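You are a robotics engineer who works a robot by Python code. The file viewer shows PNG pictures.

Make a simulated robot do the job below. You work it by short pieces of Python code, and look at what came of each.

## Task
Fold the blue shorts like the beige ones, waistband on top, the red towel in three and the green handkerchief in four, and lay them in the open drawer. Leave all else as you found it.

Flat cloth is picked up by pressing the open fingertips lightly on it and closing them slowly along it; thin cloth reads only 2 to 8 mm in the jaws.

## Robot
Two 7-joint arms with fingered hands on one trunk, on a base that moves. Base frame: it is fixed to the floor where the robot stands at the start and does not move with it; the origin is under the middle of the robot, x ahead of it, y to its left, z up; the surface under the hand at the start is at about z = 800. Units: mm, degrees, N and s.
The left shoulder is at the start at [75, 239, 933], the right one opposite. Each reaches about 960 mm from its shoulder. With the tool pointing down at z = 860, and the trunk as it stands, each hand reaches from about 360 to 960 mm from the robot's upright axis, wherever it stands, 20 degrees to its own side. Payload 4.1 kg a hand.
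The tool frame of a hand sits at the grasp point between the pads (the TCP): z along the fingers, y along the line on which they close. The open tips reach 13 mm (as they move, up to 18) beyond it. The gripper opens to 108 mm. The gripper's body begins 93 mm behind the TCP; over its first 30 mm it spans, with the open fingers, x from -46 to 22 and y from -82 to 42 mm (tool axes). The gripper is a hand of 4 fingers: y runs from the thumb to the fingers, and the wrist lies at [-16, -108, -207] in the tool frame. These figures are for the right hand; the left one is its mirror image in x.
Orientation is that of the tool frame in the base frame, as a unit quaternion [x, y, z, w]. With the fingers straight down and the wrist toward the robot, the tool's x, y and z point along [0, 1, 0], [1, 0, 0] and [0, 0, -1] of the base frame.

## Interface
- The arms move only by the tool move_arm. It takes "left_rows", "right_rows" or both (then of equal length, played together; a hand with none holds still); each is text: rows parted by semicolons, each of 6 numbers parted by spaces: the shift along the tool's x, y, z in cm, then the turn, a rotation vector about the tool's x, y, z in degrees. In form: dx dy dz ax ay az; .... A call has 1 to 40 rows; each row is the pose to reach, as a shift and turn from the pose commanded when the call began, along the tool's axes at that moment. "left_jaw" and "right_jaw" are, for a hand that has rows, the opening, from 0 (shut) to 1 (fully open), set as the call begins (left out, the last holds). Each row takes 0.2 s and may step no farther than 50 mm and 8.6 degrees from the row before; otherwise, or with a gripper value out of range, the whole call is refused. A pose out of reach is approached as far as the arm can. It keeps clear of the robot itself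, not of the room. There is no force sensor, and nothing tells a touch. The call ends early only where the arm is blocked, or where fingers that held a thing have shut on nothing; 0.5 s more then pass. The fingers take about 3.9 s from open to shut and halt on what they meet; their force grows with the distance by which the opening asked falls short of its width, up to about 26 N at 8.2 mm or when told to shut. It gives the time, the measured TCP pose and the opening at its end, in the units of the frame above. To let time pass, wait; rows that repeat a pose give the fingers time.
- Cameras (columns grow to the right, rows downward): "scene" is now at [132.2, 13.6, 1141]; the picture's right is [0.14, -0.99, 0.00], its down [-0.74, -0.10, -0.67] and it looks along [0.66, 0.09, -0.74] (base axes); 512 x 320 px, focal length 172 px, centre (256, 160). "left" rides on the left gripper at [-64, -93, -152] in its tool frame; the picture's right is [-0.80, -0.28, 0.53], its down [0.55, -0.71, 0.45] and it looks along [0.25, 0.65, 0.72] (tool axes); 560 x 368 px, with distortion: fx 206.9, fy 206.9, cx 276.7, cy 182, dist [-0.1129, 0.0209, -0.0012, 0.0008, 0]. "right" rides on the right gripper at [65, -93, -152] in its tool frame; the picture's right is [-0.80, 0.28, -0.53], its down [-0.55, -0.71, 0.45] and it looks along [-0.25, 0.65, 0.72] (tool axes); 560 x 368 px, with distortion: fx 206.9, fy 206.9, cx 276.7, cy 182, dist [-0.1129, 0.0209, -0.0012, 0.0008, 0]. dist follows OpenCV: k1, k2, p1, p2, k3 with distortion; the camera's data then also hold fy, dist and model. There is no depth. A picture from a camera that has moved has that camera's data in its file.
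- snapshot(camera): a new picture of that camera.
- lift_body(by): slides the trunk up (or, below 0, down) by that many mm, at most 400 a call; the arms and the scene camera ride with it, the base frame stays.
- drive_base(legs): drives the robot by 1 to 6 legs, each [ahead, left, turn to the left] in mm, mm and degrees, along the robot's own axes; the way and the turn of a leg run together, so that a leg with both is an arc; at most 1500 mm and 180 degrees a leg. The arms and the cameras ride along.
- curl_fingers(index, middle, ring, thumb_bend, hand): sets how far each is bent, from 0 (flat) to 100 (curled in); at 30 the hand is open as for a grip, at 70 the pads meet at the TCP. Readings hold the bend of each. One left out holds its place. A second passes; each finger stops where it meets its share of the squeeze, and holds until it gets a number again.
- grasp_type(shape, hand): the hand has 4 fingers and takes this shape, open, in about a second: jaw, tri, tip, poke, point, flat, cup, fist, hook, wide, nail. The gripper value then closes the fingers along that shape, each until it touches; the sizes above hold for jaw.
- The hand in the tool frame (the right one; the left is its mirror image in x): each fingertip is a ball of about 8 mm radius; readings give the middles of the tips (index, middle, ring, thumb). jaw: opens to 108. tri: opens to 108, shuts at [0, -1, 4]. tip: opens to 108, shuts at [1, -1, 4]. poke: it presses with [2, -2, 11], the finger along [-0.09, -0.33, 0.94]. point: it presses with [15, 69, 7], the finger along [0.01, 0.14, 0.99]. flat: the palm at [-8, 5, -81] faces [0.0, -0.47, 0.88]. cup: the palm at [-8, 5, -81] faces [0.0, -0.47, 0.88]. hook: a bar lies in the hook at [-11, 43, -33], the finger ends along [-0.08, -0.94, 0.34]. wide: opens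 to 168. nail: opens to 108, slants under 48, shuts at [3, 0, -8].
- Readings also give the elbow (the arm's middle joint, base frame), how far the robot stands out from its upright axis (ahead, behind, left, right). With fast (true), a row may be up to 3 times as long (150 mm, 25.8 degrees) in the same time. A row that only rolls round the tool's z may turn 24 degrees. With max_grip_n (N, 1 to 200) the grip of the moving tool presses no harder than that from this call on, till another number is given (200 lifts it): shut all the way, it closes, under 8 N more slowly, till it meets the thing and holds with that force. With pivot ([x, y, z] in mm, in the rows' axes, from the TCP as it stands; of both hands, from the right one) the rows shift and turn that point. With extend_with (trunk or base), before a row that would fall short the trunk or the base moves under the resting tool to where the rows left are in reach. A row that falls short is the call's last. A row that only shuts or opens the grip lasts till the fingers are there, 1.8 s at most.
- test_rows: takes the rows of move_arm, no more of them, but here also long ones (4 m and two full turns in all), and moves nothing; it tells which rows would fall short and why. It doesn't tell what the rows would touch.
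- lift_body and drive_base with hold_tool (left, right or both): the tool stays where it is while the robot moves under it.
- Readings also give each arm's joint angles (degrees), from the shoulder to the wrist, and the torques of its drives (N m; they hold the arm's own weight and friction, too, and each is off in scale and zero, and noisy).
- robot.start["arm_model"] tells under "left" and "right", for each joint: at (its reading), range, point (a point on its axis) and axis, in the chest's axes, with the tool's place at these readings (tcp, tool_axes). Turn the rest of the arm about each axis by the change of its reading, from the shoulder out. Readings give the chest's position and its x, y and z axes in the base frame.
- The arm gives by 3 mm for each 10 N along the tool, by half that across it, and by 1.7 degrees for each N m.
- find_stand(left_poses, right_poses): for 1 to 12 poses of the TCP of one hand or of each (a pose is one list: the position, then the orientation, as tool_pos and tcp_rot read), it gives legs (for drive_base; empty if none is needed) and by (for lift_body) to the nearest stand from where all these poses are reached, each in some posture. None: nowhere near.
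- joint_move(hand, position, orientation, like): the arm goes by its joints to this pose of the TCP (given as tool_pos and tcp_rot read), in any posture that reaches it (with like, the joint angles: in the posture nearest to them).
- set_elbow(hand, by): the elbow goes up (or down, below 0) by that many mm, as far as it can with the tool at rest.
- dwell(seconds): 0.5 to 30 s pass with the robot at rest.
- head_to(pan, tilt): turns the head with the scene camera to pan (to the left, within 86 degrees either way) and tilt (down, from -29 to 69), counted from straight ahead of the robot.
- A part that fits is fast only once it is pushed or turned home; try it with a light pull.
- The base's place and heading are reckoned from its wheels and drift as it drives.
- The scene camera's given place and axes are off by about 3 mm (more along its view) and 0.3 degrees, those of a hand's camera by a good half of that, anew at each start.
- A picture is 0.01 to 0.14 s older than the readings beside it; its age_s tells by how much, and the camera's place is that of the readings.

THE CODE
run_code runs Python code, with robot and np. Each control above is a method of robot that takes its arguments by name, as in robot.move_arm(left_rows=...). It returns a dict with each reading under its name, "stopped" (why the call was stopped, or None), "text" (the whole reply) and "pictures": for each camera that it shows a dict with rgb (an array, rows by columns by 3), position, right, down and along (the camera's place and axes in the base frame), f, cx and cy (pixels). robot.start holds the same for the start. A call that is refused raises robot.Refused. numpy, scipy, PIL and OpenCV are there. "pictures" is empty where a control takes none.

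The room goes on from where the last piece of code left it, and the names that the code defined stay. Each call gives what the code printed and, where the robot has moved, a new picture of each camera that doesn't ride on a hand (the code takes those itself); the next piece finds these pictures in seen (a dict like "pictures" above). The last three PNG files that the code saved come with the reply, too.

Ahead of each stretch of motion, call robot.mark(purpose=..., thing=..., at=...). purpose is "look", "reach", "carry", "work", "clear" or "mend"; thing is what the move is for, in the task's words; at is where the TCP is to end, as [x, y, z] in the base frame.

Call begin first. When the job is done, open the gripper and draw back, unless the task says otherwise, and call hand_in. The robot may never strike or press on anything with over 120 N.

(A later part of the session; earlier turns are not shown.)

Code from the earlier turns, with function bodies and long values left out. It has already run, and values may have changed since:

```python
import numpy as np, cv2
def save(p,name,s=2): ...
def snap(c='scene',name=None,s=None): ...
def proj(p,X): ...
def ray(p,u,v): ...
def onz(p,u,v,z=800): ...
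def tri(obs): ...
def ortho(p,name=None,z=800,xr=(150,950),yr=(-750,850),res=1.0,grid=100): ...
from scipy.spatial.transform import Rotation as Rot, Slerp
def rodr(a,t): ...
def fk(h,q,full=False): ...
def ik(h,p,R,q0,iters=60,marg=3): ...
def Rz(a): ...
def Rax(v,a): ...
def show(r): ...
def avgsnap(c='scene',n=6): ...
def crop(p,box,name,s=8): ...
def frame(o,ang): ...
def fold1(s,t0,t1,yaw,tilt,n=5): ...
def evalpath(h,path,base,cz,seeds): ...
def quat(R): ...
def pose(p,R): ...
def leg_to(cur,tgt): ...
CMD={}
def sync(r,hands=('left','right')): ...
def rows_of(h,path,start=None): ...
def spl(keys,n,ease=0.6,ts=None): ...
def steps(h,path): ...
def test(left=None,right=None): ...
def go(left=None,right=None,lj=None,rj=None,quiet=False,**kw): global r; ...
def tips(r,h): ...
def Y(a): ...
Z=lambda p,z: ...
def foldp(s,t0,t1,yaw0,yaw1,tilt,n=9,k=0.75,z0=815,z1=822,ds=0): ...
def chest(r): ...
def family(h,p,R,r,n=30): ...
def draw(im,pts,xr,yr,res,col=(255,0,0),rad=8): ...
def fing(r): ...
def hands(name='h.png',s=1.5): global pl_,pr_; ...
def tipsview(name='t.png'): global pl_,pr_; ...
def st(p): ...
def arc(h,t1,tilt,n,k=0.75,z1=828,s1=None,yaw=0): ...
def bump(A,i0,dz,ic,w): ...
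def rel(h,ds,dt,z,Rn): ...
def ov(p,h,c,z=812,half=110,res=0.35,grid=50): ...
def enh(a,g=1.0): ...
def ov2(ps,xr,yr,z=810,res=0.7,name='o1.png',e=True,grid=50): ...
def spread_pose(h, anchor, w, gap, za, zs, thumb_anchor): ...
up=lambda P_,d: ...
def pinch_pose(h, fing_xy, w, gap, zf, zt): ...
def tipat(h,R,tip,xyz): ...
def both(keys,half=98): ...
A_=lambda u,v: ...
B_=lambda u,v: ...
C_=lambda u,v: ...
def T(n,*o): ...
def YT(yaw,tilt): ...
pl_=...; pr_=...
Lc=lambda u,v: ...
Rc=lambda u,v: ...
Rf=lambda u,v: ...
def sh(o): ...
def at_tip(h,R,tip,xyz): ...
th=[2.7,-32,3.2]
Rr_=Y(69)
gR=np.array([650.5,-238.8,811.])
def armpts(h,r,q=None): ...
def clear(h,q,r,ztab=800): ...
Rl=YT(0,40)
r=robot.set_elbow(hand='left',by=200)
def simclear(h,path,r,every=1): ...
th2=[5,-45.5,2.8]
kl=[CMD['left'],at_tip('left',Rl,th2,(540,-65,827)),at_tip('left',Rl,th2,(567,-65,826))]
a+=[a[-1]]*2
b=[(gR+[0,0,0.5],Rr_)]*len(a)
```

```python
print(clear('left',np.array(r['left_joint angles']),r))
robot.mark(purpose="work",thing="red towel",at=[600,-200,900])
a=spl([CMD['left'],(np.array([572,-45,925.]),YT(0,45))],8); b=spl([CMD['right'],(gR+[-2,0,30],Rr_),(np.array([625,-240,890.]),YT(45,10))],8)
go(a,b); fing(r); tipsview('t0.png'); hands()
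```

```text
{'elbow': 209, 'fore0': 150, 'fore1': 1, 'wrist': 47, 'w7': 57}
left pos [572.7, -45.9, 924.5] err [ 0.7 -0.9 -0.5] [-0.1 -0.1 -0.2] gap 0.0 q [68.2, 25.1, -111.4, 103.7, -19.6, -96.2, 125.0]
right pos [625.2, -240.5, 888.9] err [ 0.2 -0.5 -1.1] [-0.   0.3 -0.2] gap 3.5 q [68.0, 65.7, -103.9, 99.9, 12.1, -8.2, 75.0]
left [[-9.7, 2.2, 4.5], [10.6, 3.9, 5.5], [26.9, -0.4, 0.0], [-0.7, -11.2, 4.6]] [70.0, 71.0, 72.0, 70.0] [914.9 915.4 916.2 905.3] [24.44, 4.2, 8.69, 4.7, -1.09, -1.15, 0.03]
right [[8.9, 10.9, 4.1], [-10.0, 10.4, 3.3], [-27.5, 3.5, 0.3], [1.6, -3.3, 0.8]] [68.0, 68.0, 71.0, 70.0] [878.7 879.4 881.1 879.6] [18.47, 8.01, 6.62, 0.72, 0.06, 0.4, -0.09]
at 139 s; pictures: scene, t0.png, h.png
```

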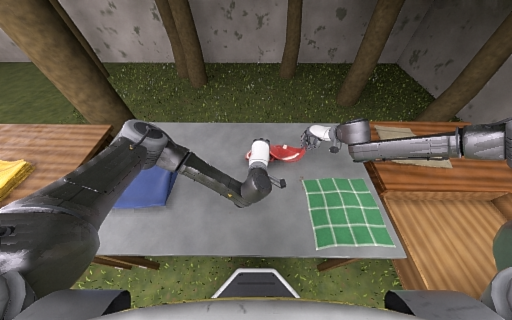

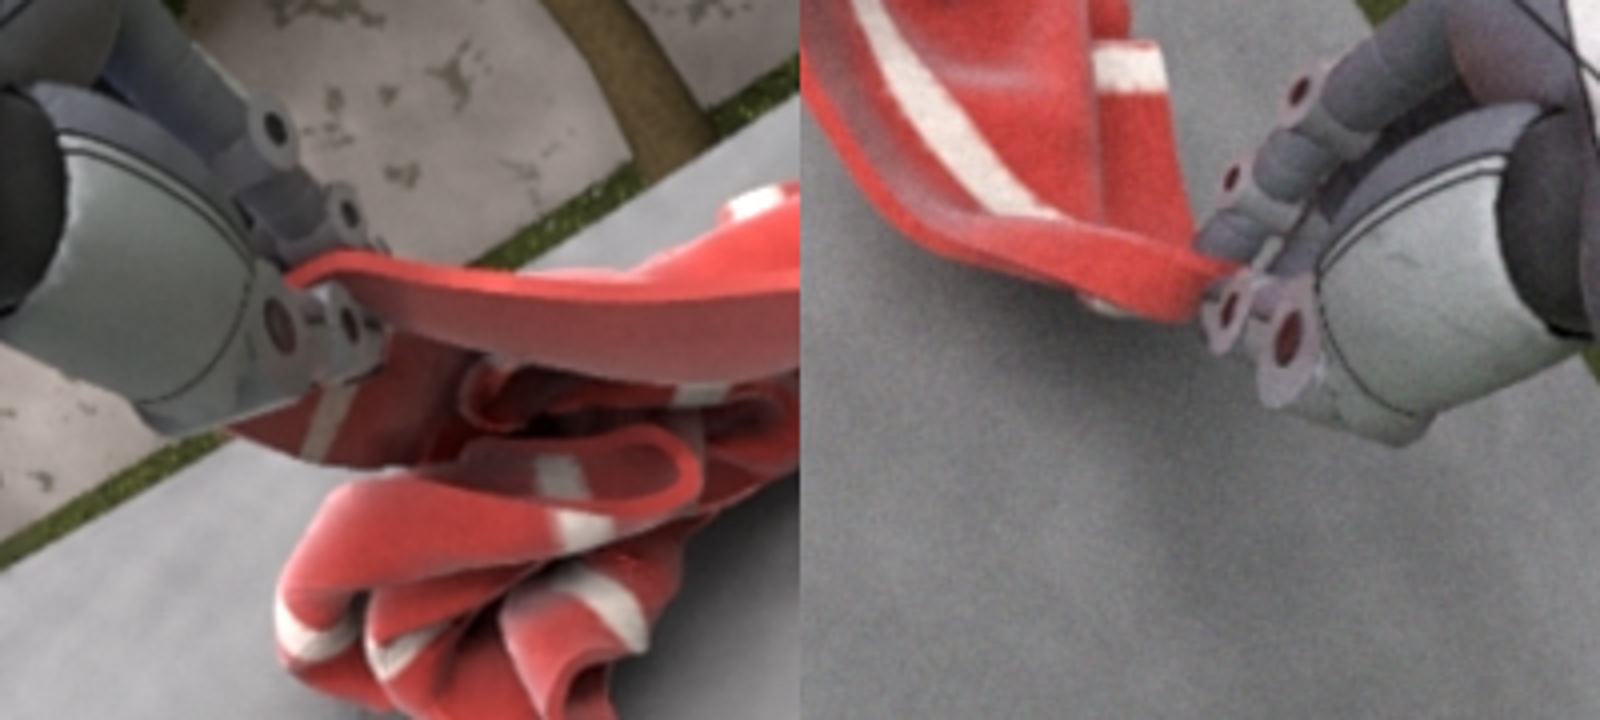

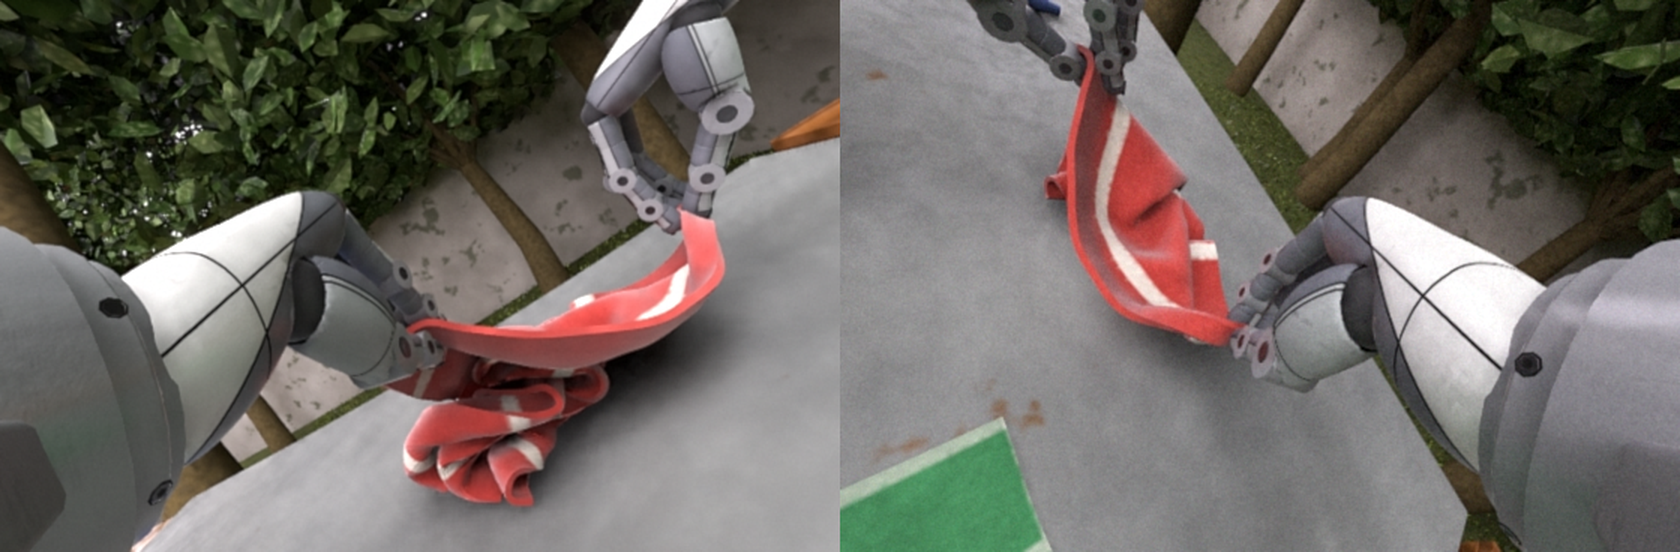

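```python
S,su,sv=frame((0,-5),3.3)
def two(s,t,z,tilt,half,yl=0,yr=0,dzr=0):
    return (S(s,t+half,z),YT(3.3+yl,tilt)),(S(s,t-half,z+dzr),YT(3.3+yr,tilt))
def path2(keys,n,ease=0.5):
    K=[two(*k) for k in keys]
    kl=[CMD['left']]+[k[0] for k in K]; kr=[CMD['right']]+[k[1] for k in K]
    d=[max(np.linalg.norm(kl[i+1][0]-kl[i][0]),np.linalg.norm(kr[i+1][0]-kr[i][0]),5.8*np.degrees(Rot.from_matrix(kr[i+1][1]@kr[i][1].T).magnitude()),5.8*np.degrees(Rot.from_matrix(kl[i+1][1]@kl[i][1].T).magnitude())) for i in range(len(K))]
    ts=np.r_[0,np.cumsum(d)]
    return spl(kl,n,ease,ts),spl(kr,n,ease,ts)
print(st(CMD['left'][0]),st(CMD['right'][0]))
a,b=path2([(595,-140,1010,40,108,0,15),(610,-70,1170,45,112,0,0),(640,0,1330,50,113,0,0)],24)
t=test(a,b); print(simclear('left',a,r,3),simclear('right',b,r,3))
```

```text
(np.float64(568.7489580248415), np.float64(-72.86029608543362)) (np.float64(610.4360890482694), np.float64(-270.5878437540262))
L step [35.   0.9]
R step [33.5  5.2]
every row is in reach
left fingertips at the last pose, as now bent (base frame): [[639.0, 135.0, 1328.0], [640.0, 156.0, 1329.0], [632.0, 172.0, 1329.0], [630.0, 143.0, 1318.0]]
right fingertips at the last pose, as now bent (base frame): [[657.0, -72.0, 1335.0], [658.0, -91.0, 1335.0], [652.0, -108.0, 1333.0], [646.0, -79.0, 1327.0]]
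{'elbow': 233, 'fore0': 198, 'fore1': 93, 'wrist': 147, 'w7': 147} {'elbow': 251, 'fore0': 236, 'fore1': 176, 'wrist': 225, 'w7': 197}
at 139 s; pictures: scene
```

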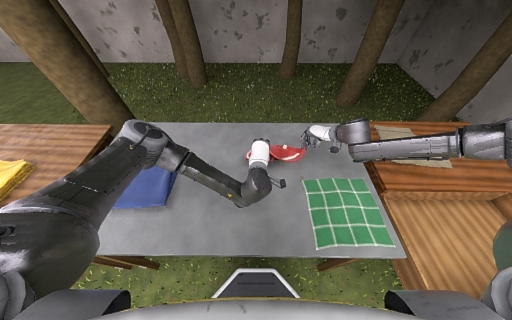

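```python
robot.mark(purpose="work",thing="red towel",at=[float(x) for x in a[-1][0]])
go(a,b); fing(r); hands()
p=avgsnap(n=3); crop(p,(170,20,330,200),'c1.png',6)
```

```text
left pos [633.7, 144.5, 1329.2] err [ 1.3 -0.2 -0.8] [-0.  -0.  -0.2] gap 0.0 q [95.7, 69.2, -88.7, 128.3, 9.5, -75.6, 104.1]
right pos [647.4, -80.4, 1329.4] err [ 2.   0.6 -0.6] [-0.   0.3 -0.2] gap 1.3 q [74.4, 42.4, -56.0, 121.7, 3.3, -93.3, 76.9]
left [[-9.7, 2.2, 4.5], [10.6, 3.9, 5.5], [26.9, -0.4, 0.0], [-0.7, -11.2, 4.6]] [70.0, 71.0, 72.0, 70.0] [1320.  1320.7 1320.9 1309.7] [22.79, 5.44, 10.97, -1.49, -1.12, -0.43, -0.01]
right [[13.4, 9.1, 3.6], [-10.0, 10.4, 3.3], [-27.5, 3.5, 0.3], [2.3, -2.1, 0.7]] [67.0, 68.0, 71.0, 72.0] [1326.  1327.2 1323.9 1319.3] [20.12, 5.68, 7.08, 0.98, -0.8, 0.33, -0.03]
at 146 s; pictures: scene, h.png, c1.png
```

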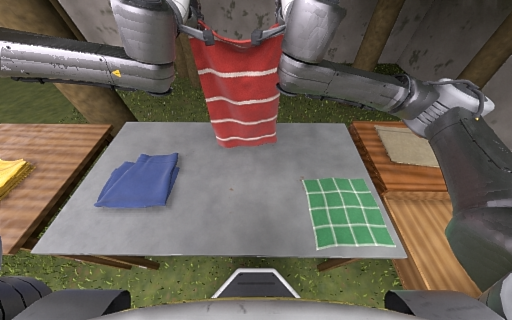

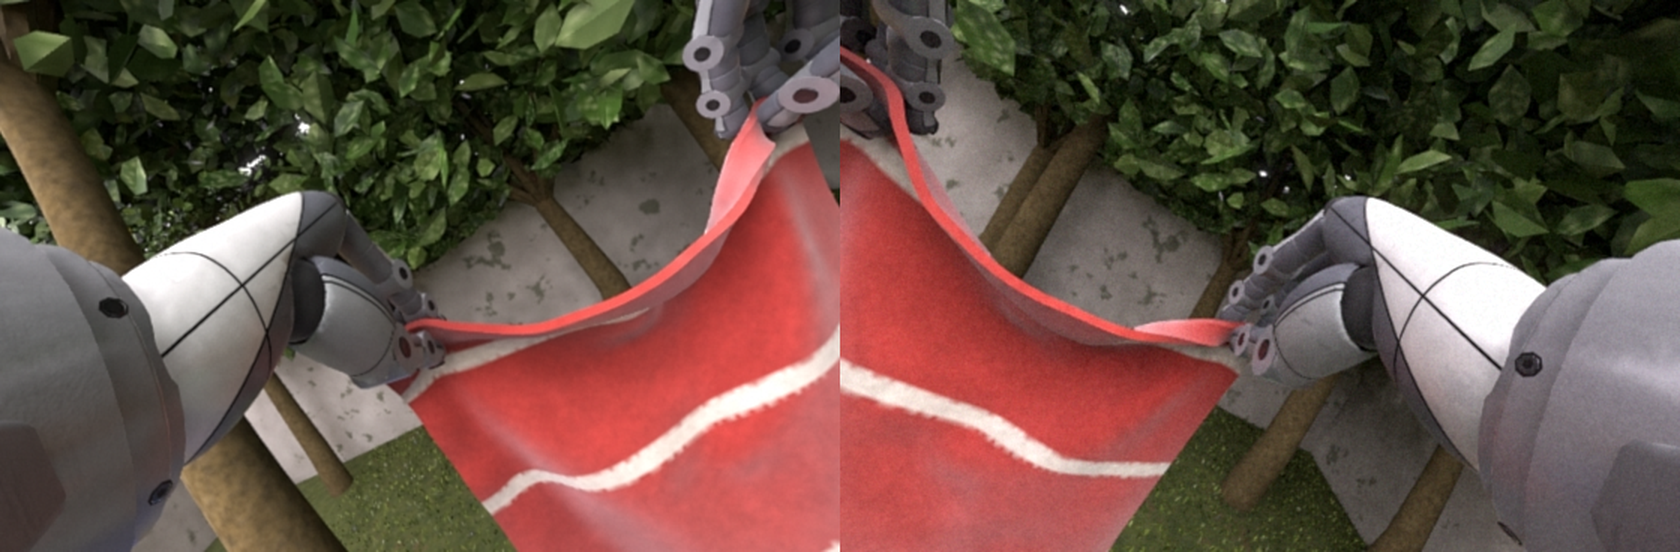

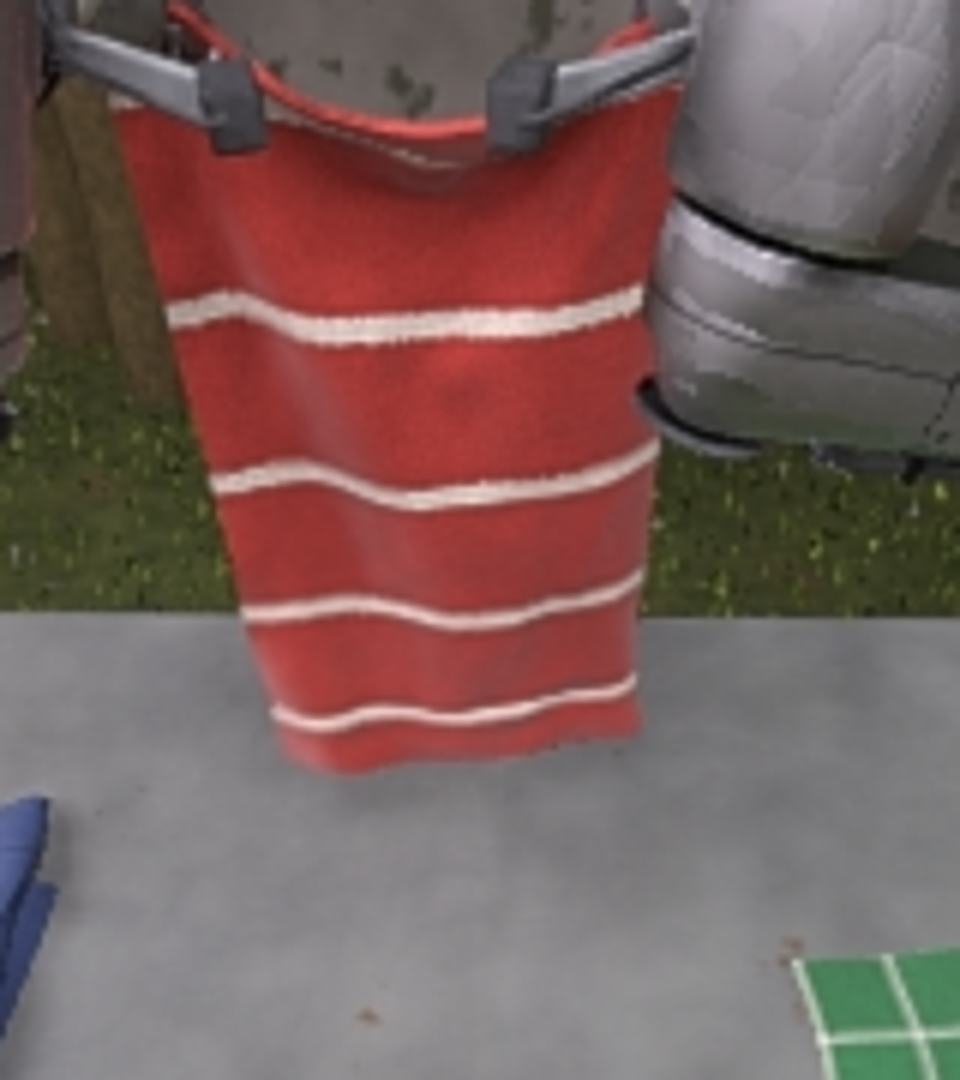

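```python
Sc=lambda u,v:(p,170+u/6,20+v/6)
Lf=lambda u,v:(pl_,u/1.5-.5,v/1.5-.5); Rf=lambda u,v:(pr_,(u-840)/1.5-.5,v/1.5-.5)
X=T('L2',Sc(168,317),Lf(487,507)); print(st(X))
X=T('R2',Sc(642,298),Rf(1168,468)); print(st(X))
X=T('L1',Sc(113,102),Lf(407,397)); print(st(X))
def ons(o,s):
    d=ray(*o); c=o[0]['position']; k=(s-(c-S(0,0,0))@su)/(d@su); X=c+k*d; return np.round([st(X)[1],X[2]])
for s in (645,665):
    print(s,'left',[ons(Sc(*uv),s) for uv in [(113,102),(168,317),(212,484),(242,614),(273,712),(290,755)]])
    print(s,'right',[ons(Sc(*uv),s) for uv in [(683,80),(642,298),(657,447),(641,578),(636,683),(641,735)]])
    print(s,'mid',[ons(Sc(*uv),s) for uv in [(430,160),(440,325),(450,498),(450,620),(450,718),(450,762)]])
```

```text
L2 [ 656.  186. 1190.] 1.8
(np.float64(665.4838451271854), np.float64(153.1089847632386))
R2 [ 667.  -86. 1209.] 8.3
(np.float64(661.4572964608875), np.float64(-119.6308059202763))
L1 [ 627.  172. 1302.] 1.5
(np.float64(636.4493149790576), np.float64(140.9124422717234))
645 left [array([ 144., 1298.]), array([ 144., 1199.]), array([ 144., 1096.]), array([147., 994.]), array([143., 897.]), array([139., 848.])]
645 right [array([-121., 1306.]), array([-112., 1209.]), array([-129., 1122.]), array([-129., 1025.]), array([-135.,  928.]), array([-144.,  872.])]
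645 mid [array([  -3., 1274.]), array([  -3., 1194.]), array([  -3., 1087.]), array([  2., 988.]), array([  7., 891.]), array([  9., 840.])]
665 left [array([ 150., 1292.]), array([ 151., 1189.]), array([ 151., 1083.]), array([154., 977.]), array([150., 877.]), array([145., 826.])]
665 right [array([-124., 1301.]), array([-114., 1200.]), array([-132., 1109.]), array([-132., 1009.]), array([-138.,  909.]), array([-147.,  851.])]
665 mid [array([-1.000e+00,  1.267e+03]), array([-1.000e+00,  1.185e+03]), array([  -2., 1073.]), array([  4., 972.]), array([  9., 870.]), array([ 11., 818.])]
at 146 s; pictures: none, as the robot has not moved
```

```python
keys=[(745,0,1325,48,119),(765,0,1290,46,120),(700,0,1255,42,120),(540,0,1105,34,120),(375,0,935,22,120)]
a1,b1=path2(keys[:2],7,ease=0.6)
sv_=dict(CMD); CMD['left'],CMD['right']=a1[-1],b1[-1]
a2,b2=path2(keys[2:],22,ease=0.4); CMD.update(sv_)
a,b=a1+a2,b1+b2
t=test(a,b); c1,c2=simclear('left',a,r,2),simclear('right',b,r,2); print(c1,c2)
if t['text'].startswith('every') and min(*c1.values(),*c2.values())>20:
    robot.mark(purpose="work",thing="red towel",at=[float(x) for x in a[-1][0]])
    go(a[:17],b[:17]); fing(r); hands()
    p=avgsnap(n=3); crop(p,(170,60,330,220),'c1.png',6)
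```

```text
L step [29.9  1.5]
R step [29.9  1.5]
every row is in reach
left fingertips at the last pose, as now bent (base frame): [[372.0, 127.0, 932.0], [373.0, 148.0, 931.0], [367.0, 164.0, 935.0], [360.0, 135.0, 927.0]]
right fingertips at the last pose, as now bent (base frame): [[391.0, -88.0, 935.0], [394.0, -112.0, 935.0], [387.0, -130.0, 937.0], [381.0, -101.0, 934.0]]
{'elbow': 8, 'fore0': 71, 'fore1': 198, 'wrist': 224, 'w7': 205} {'elbow': 7, 'fore0': 75, 'fore1': 211, 'wrist': 235, 'w7': 215}
at 150 s; pictures: scene
```

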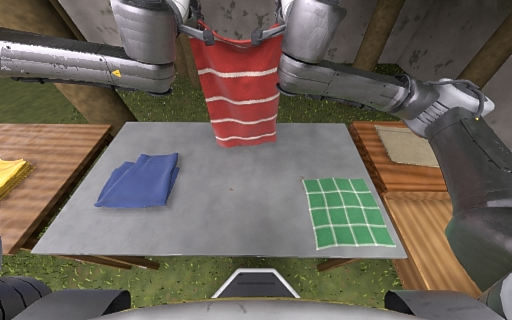

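```python
def over_table(X,rad): 
    s_,t_=st(X); return s_>185-rad and -560-rad<t_<760+rad
def clear(h,q,r,ztab=800):
    pts,axs=armpts(h,r,q)
    a5,a6=axs[4],axs[5]; A=np.array([a5,-a6]).T; t_=np.linalg.lstsq(A,pts[5]-pts[4],rcond=None)[0]; fe=pts[4]+t_[0]*a5
    items={'elbow':(pts[3],75),'fore0':(pts[4],50),'fore1':(fe,48),'wrist':(pts[5],50),'w7':(pts[6],42)}
    return {k:(round(float(v[0][2]-v[1]-ztab)) if v[0][0]>150-v[1] else 999) for k,v in items.items()}
c1,c2=simclear('left',a,r,1),simclear('right',b,r,1); print(c1,c2)
if min(*c1.values(),*c2.values())>20:
    robot.mark(purpose="work",thing="red towel",at=[float(x) for x in a[-1][0]])
    go(a[:17],b[:17]); fing(r); hands(); print(r['left_elbow'],r['right_elbow'])
    p=avgsnap(n=3); crop(p,(170,60,330,220),'c1.png',6)
```

```text
{'elbow': 17, 'fore0': 98, 'fore1': 198, 'wrist': 224, 'w7': 205} {'elbow': 9, 'fore0': 88, 'fore1': 211, 'wrist': 235, 'w7': 215}
at 150 s; pictures: none, as the robot has not moved
```

```python
robot.mark(purpose="work",thing="red towel",at=[float(x) for x in a[-1][0]])
go(a[:17],b[:17]); fing(r); hands(); print(r['left_elbow'],r['right_elbow'])
print(simclear('left',a[17:],r,1),simclear('right',b[17:],r,1))
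p=avgsnap(n=3); crop(p,(170,60,330,220),'c1.png',6)
```

```text
left pos [573.8, 148.7, 1145.9] err [ 1.   0.5 -0.6] [-0.2 -0.2 -0.2] gap 0.0 q [82.4, 67.1, -97.1, 136.6, 2.3, -81.1, 111.0]
right pos [588.2, -91.5, 1146.4] err [ 1.6 -0.1 -0.1] [-0.2  0.3  0.1] gap 0.6 q [58.8, 41.2, -63.9, 130.5, -1.5, -98.1, 82.2]
left [[-9.7, 2.2, 4.5], [10.6, 3.9, 5.5], [26.9, -0.4, 0.0], [-0.7, -11.2, 4.6]] [70.0, 71.0, 72.0, 70.0] [1135.6 1135.7 1137.6 1127.6] [23.01, 7.41, 10.19, 2.46, -1.23, -0.61, 0.0]
right [[13.4, 9.1, 3.6], [-10.4, 9.0, 3.6], [-26.9, 2.2, 0.3], [2.3, -2.1, 0.7]] [67.0, 69.0, 71.0, 73.0] [1140.8 1140.8 1139.5 1136.6] [18.07, 4.98, 6.55, 3.27, -0.88, 0.24, -0.1]
[278.0, 473.0, 1325.0] [377.0, -441.0, 1145.0]
{'elbow': 18, 'fore0': 98, 'fore1': 198, 'wrist': 224, 'w7': 205} {'elbow': 10, 'fore0': 89, 'fore1': 211, 'wrist': 235, 'w7': 215}
at 156 s; pictures: scene, h.png, c1.png
```

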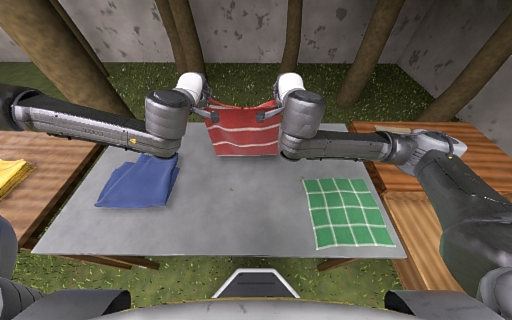

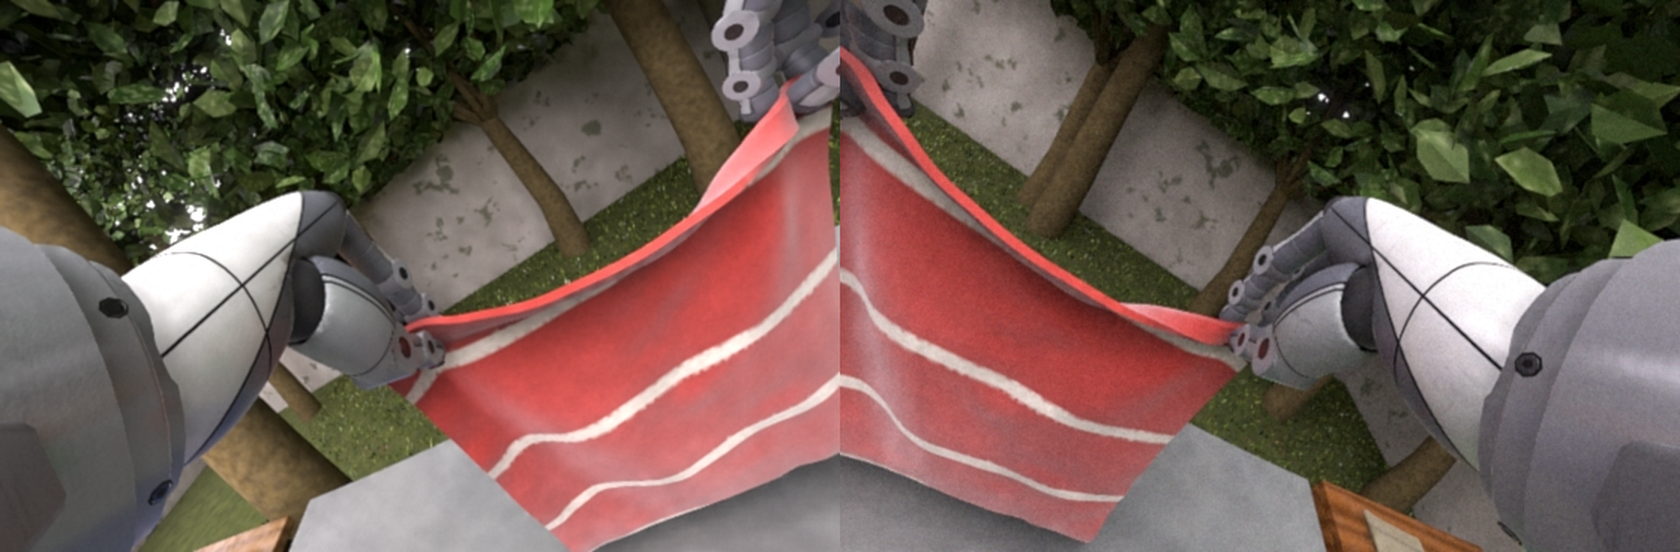

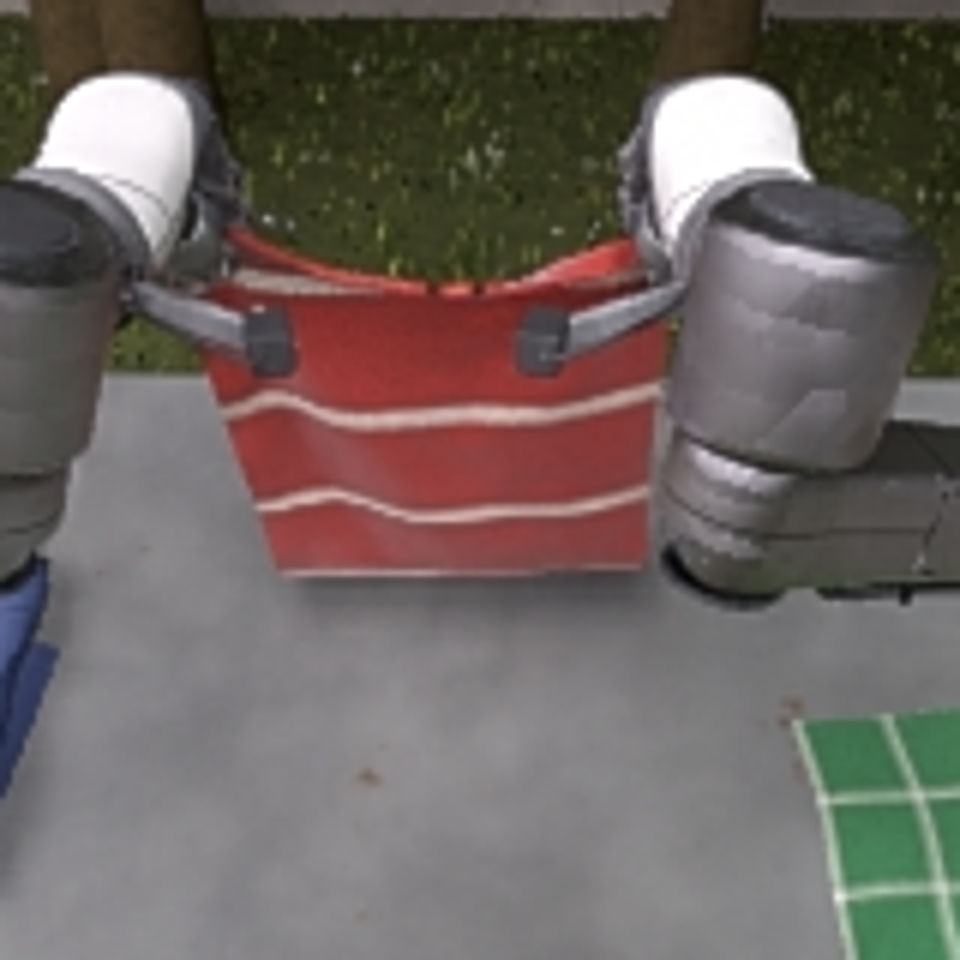

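```python
go(a[17:],b[17:]); fing(r); hands(); print(r['left_elbow'],r['right_elbow'])
p=avgsnap(n=3); crop(p,(170,100,330,260),'c1.png',6)
ov2([p],(300,850),(-220,250),z=803,e=False)
```

```text
left pos [368.2, 136.1, 935.5] err [ 0.7 -0.3  0.5] [-0.   0.1 -0.3] gap 0.0 q [-9.4, 18.6, -42.1, 143.5, -30.5, -78.3, 38.2]
right pos [381.8, -102.8, 935.5] err [0.5 0.4 0.5] [ 0.2  0.3 -0. ] gap 0.6 q [22.4, 30.1, -76.7, 138.5, -31.8, -104.2, 75.5]
left [[-9.7, 2.2, 4.5], [10.6, 3.9, 5.5], [26.9, -0.4, 0.0], [-0.7, -11.2, 4.6]] [70.0, 71.0, 72.0, 70.0] [924.1 923.9 927.4 919. ] [5.2, 0.43, 1.5, 12.7, -1.1, 1.19, -0.03]
right [[13.4, 9.1, 3.6], [-10.4, 9.0, 3.6], [-26.9, 2.2, 0.3], [2.3, -2.1, 0.7]] [67.0, 69.0, 71.0, 72.0] [927.6 927.4 927.9 926.1] [9.0, 0.81, 2.24, 7.62, -1.0, 0.32, -0.04]
[-44.0, 289.0, 896.0] [202.0, -434.0, 949.0]
at 160 s; pictures: scene, h.png, c1.png, o1.png
```

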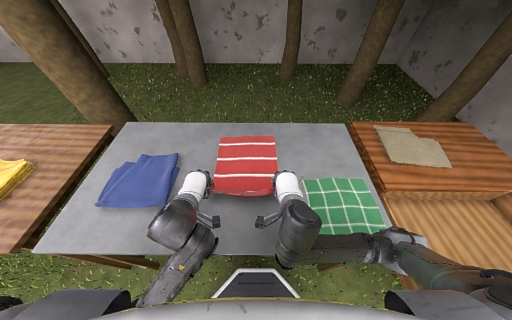

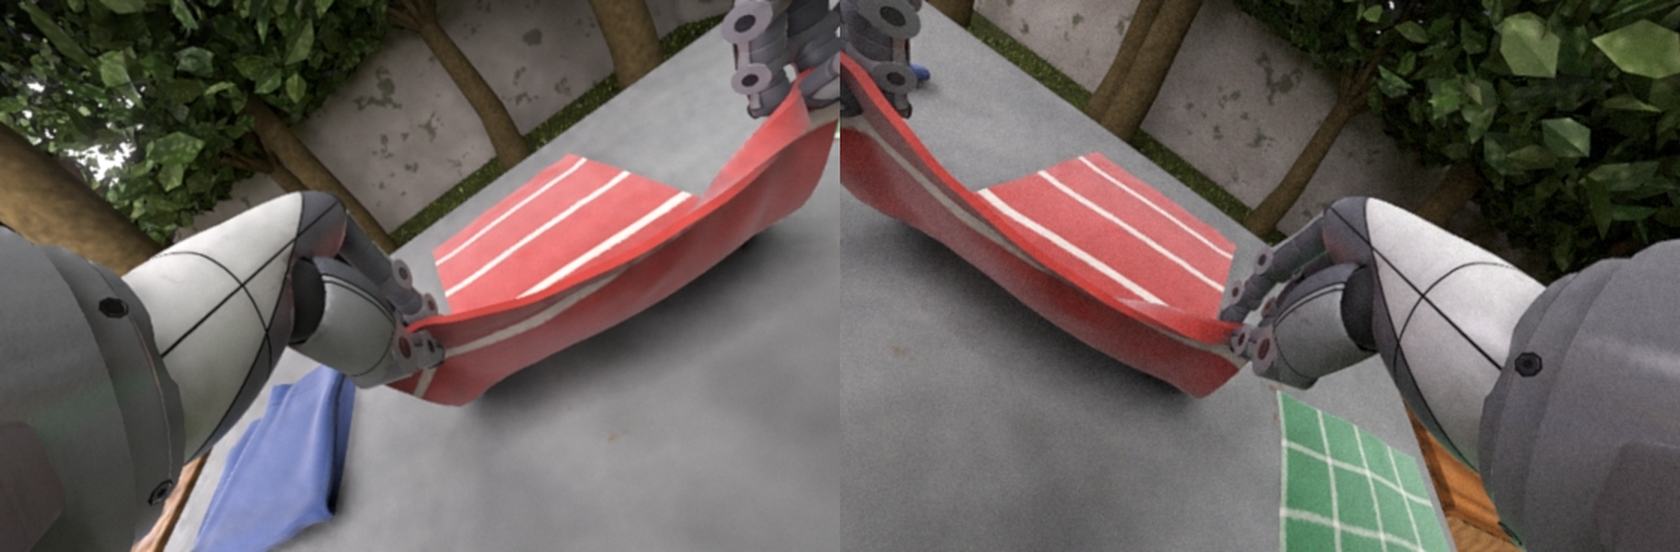

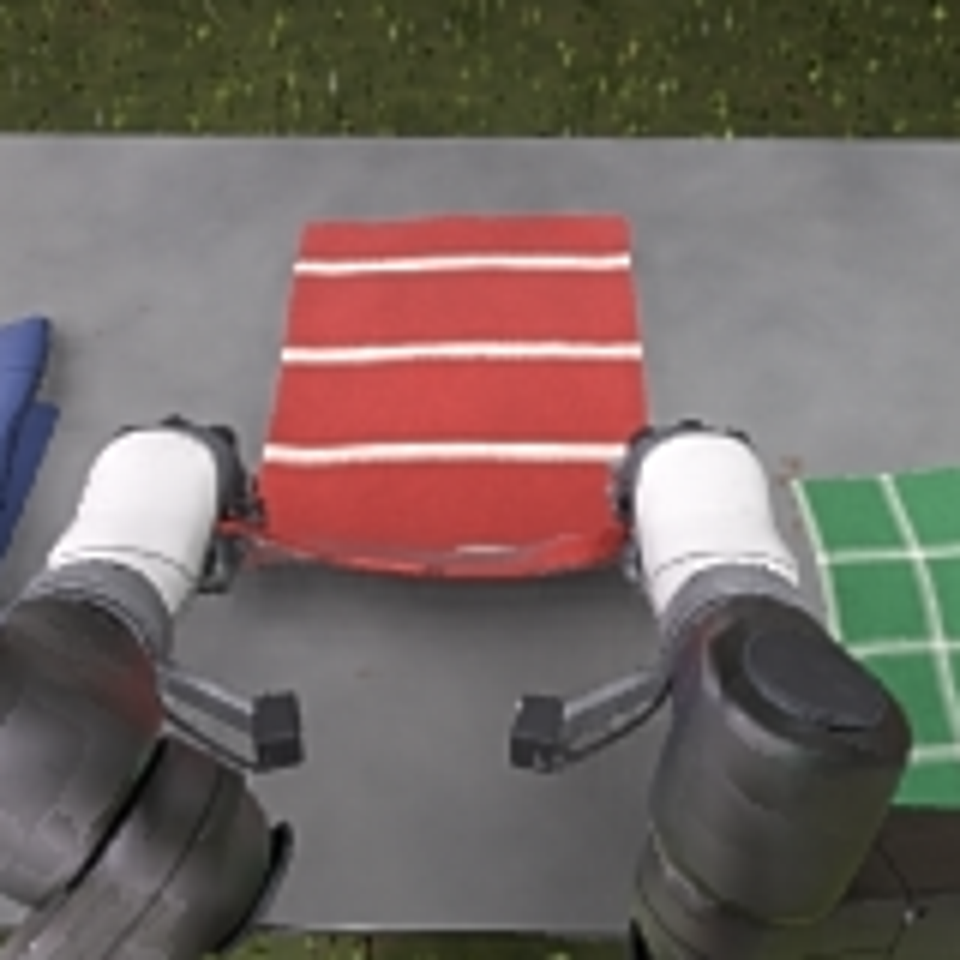

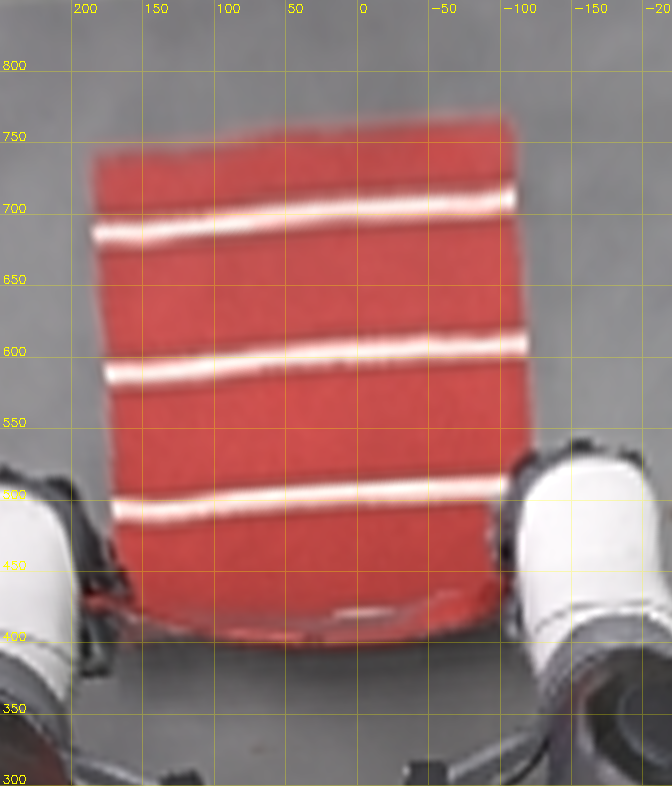

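```python
keys=[(440,1,938,10,121),(502,2,903,-3,121),(552,3,826,-12,121)]
a,b=path2(keys,15,ease=0.5)
t=test(a,b); c1,c2=simclear('left',a,r,1),simclear('right',b,r,1); print(c1,c2)
if t['text'].startswith('every') and min(*c1.values(),*c2.values())>0:
    robot.mark(purpose="work",thing="red towel",at=[float(x) for x in a[-1][0]])
    go(a,b); fing(r); hands(); print(r['left_elbow'],r['right_elbow'])
    p=avgsnap(n=3); pl_=avgsnap('left',3); pr_=avgsnap('right',3)
    ov2([p,pl_,pr_],(380,800),(-170,230),z=804,e=False)
```

```text
L step [20.5  3.5]
R step [20.5  3.5]
every row is in reach
left fingertips at the last pose, as now bent (base frame): [[546.0, 140.0, 821.0], [547.0, 161.0, 820.0], [543.0, 177.0, 825.0], [533.0, 149.0, 824.0]]
right fingertips at the last pose, as now bent (base frame): [[566.0, -77.0, 820.0], [567.0, -102.0, 820.0], [563.0, -118.0, 825.0], [556.0, -89.0, 825.0]]
{'elbow': 14, 'fore0': 90, 'fore1': 188, 'wrist': 201, 'w7': 159} {'elbow': 13, 'fore0': 80, 'fore1': 183, 'wrist': 201, 'w7': 159}
left pos [544.4, 149.6, 825.6] err [ 0.5 -1.  -0.4] [-0.3  0.3 -0.3] gap 0.0 q [22.0, 12.5, -23.5, 102.0, 8.7, -93.8, 31.1]
right pos [558.6, -91.1, 825.7] err [ 0.7 -0.1 -0.3] [-0.2  0.2 -0.3] gap 0.6 q [35.2, 22.6, -50.2, 100.7, 20.1, -90.3, 60.6]
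left [[-9.7, 2.2, 4.5], [10.8, 3.3, 5.1], [26.9, -0.4, 0.0], [-0.7, -11.2, 4.6]] [70.0, 71.0, 72.0, 70.0] [812.8 811.9 817.6 815.5] [19.85, 1.72, 3.28, 12.59, -1.02, 0.8, 0.04]
right [[13.4, 9.1, 3.6], [-10.4, 9.0, 3.6], [-26.9, 2.2, 0.3], [2.3, -2.1, 0.7]] [67.0, 69.0, 71.0, 73.0] [812.2 812.3 817.  817.5] [16.76, 1.79, 4.28, 7.02, -0.88, 0.34, -0.07]
[178.0, 259.0, 926.0] [288.0, -372.0, 983.0]
at 164 s; pictures: scene, h.png, o1.png
```

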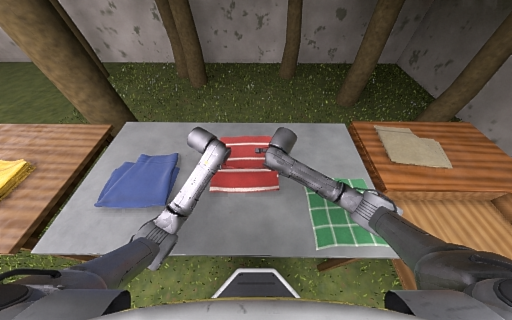

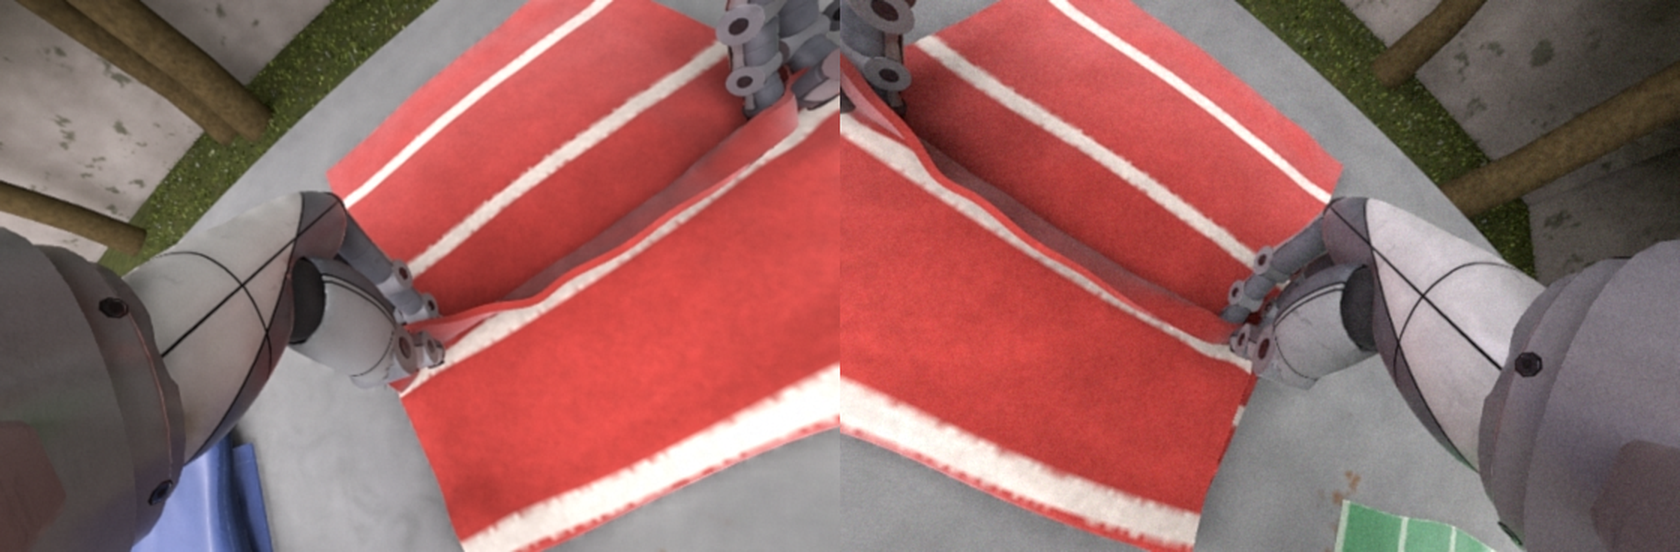

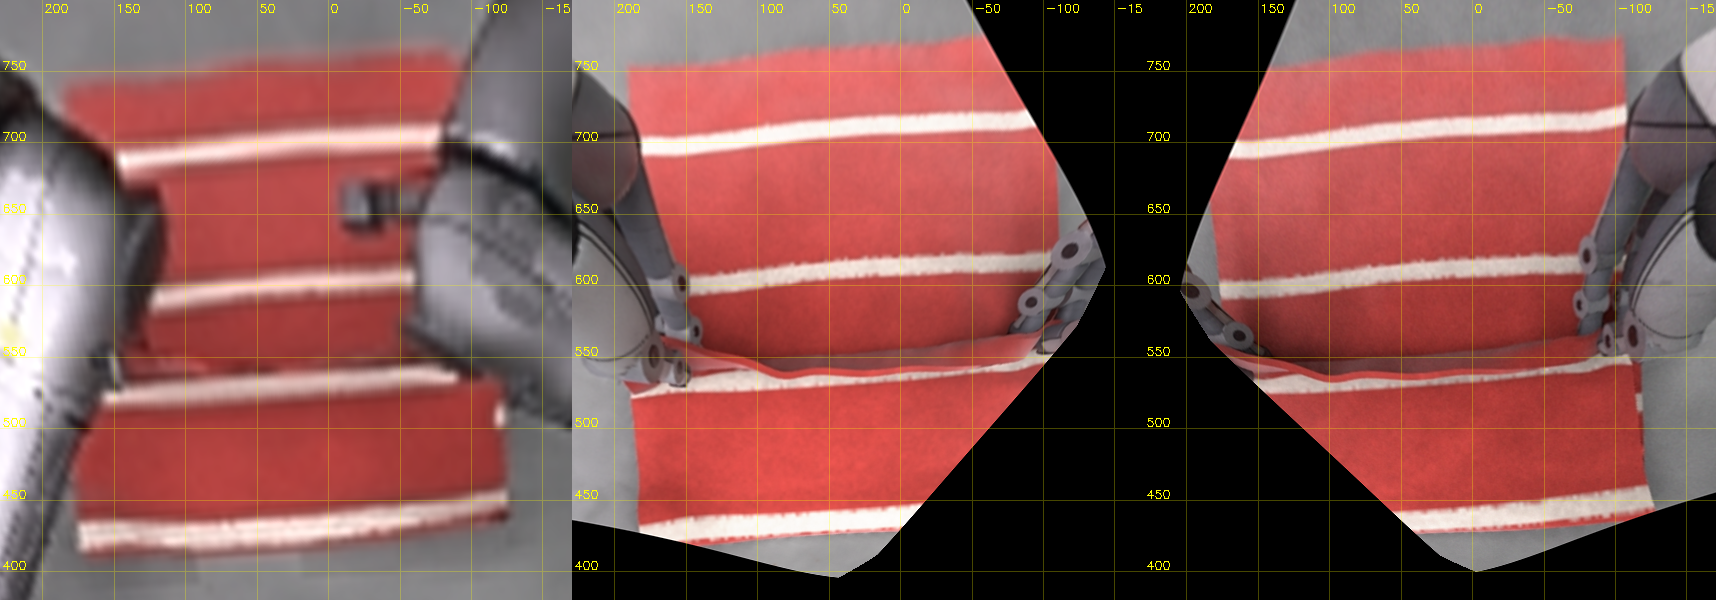

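```python
a,b=path2([(563,1,829,-36,125)],6,ease=0.5)
t=test(a,b)
if t['text'].startswith('every'):
    robot.mark(purpose="work",thing="red towel",at=[float(x) for x in a[-1][0]])
    go(a,b); fing(r); hands()
```

```text
L step [2.4 5. ]
R step [2.7 5. ]
every row is in reach
left fingertips at the last pose, as now bent (base frame): [[555.0, 143.0, 824.0], [554.0, 164.0, 823.0], [554.0, 180.0, 828.0], [544.0, 151.0, 832.0]]
right fingertips at the last pose, as now bent (base frame): [[574.0, -82.0, 820.0], [575.0, -107.0, 820.0], [574.0, -123.0, 827.0], [568.0, -95.0, 829.0]]
left pos [555.0, 152.2, 829.5] err [ 0.2 -1.   0.5] [-0.2  0.2 -0.1] gap 0.0 q [36.3, 13.0, -21.5, 82.6, 26.7, -108.4, 31.3]
right pos [570.1, -96.2, 829.5] err [0.9 0.2 0.5] [-0.1  0.2 -0.1] gap 0.3 q [45.2, 18.1, -43.4, 81.9, 43.6, -100.1, 51.3]
left [[-9.7, 2.2, 4.5], [10.8, 3.3, 5.1], [26.9, -0.4, 0.0], [-0.7, -11.2, 4.6]] [70.0, 71.0, 72.0, 70.0] [816.6 815.4 821.6 824.4] [25.88, 4.26, 3.94, 11.33, -0.98, -0.07, -0.16]
right [[13.4, 9.1, 3.6], [-10.4, 9.0, 3.6], [-26.9, 2.2, 0.3], [2.3, -2.1, 0.7]] [68.0, 69.0, 71.0, 73.0] [813.2 813.3 820.  822.2] [20.6, 3.08, 3.99, 6.63, -0.66, -0.05, -0.11]
at 166 s; pictures: scene, h.png
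```

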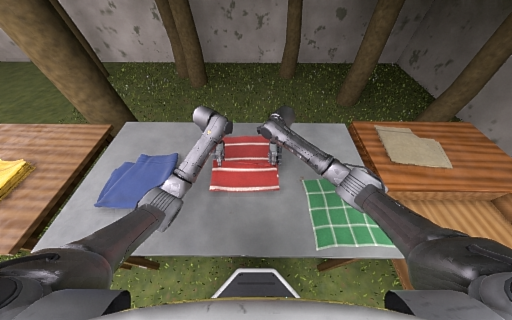

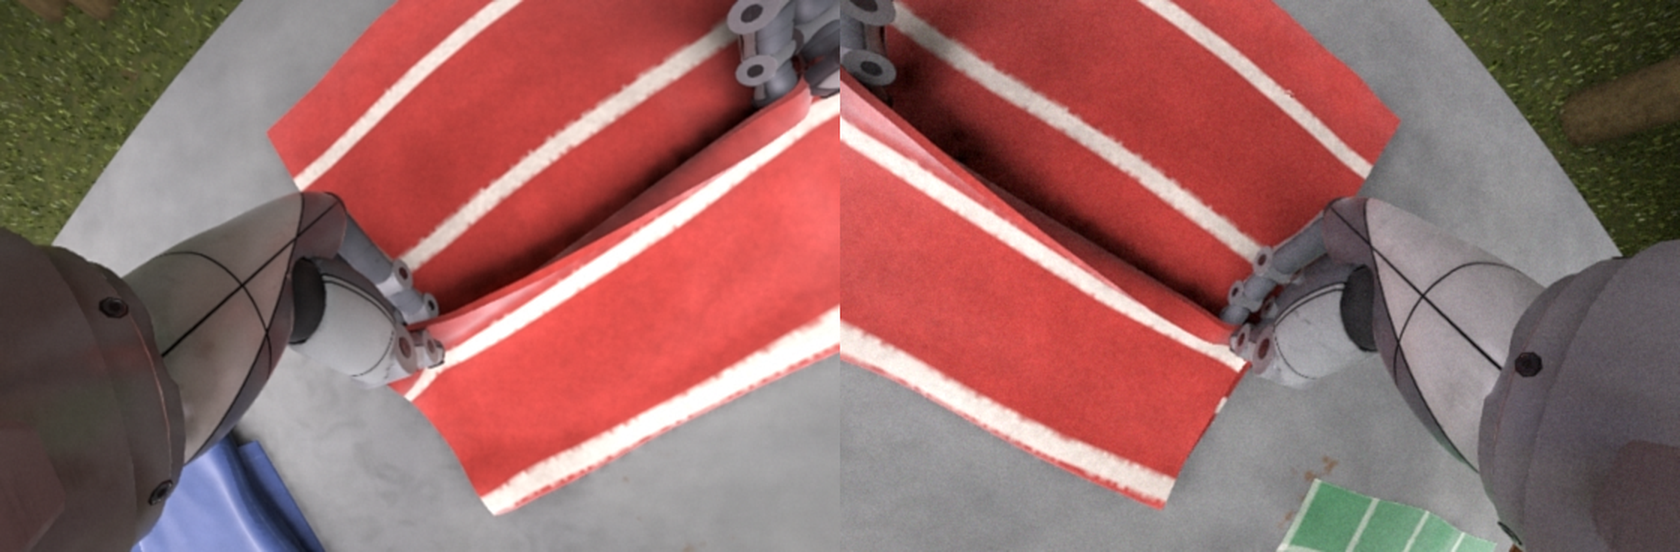

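```python
a1,b1=path2([(578,1,829,-24,125)],5,ease=0)
sv_=dict(CMD); CMD['left'],CMD['right']=a1[-1],b1[-1]
a2,b2=path2([(615,1,826,-10,125),(650,2,836,-5,126),(700,2.5,858,0,127),(738,2.5,850,0,127)],14,ease=0.3); CMD.update(sv_)
a,b=a1+a2,b1+b2
t=test(a,b)
if t['text'].startswith('every'):
    robot.mark(purpose="reach",thing="red towel",at=[float(x) for x in a[-1][0]])
    go(a,b,lj=0.3,rj=0.3); fing(r); hands()
    p=avgsnap(n=3); pl_=avgsnap('left',3); pr_=avgsnap('right',3)
    ov2([p,pl_,pr_],(380,800),(-170,230),z=804,e=False)
```

```text
L step [18.6  2.9]
R step [18.6  2.9]
every row is in reach
left fingertips at the last pose, as now bent (base frame): [[733.0, 156.0, 845.0], [732.0, 177.0, 844.0], [729.0, 193.0, 849.0], [719.0, 164.0, 845.0]]
right fingertips at the last pose, as now bent (base frame): [[753.0, -73.0, 845.0], [754.0, -98.0, 845.0], [749.0, -114.0, 849.0], [743.0, -86.0, 848.0]]
left pos [729.5, 165.7, 849.5] err [ 0.2 -1.1 -0.5] [-0.   0.2 -0.3] gap 32.6 q [41.5, 14.1, -24.7, 70.1, 11.8, -68.8, 31.3]
right pos [744.5, -87.2, 849.9] err [ 0.6 -0.4 -0.1] [-0.1  0.2  0. ] gap 32.6 q [50.7, 17.7, -49.5, 67.8, 20.3, -66.2, 53.5]
left [[-9.6, 24.7, 4.1], [8.6, 23.7, 4.2], [27.1, 23.9, -0.1], [2.4, -24.5, 3.2]] [58.0, 58.0, 58.0, 58.0] [837.3 837.2 841.5 838.4] [27.85, 5.28, 4.71, 12.81, -1.15, 1.12, 0.03]
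right [[7.8, 23.5, 4.4], [-10.4, 23.6, 3.7], [-27.3, 24.2, 0.0], [-1.9, -25.2, 2.4]] [58.0, 58.0, 58.0, 58.0] [837.4 838.1 841.8 839.6] [22.64, 3.23, 4.28, 6.29, -0.9, 0.48, -0.07]
at 170 s; pictures: scene, h.png, o1.png
```

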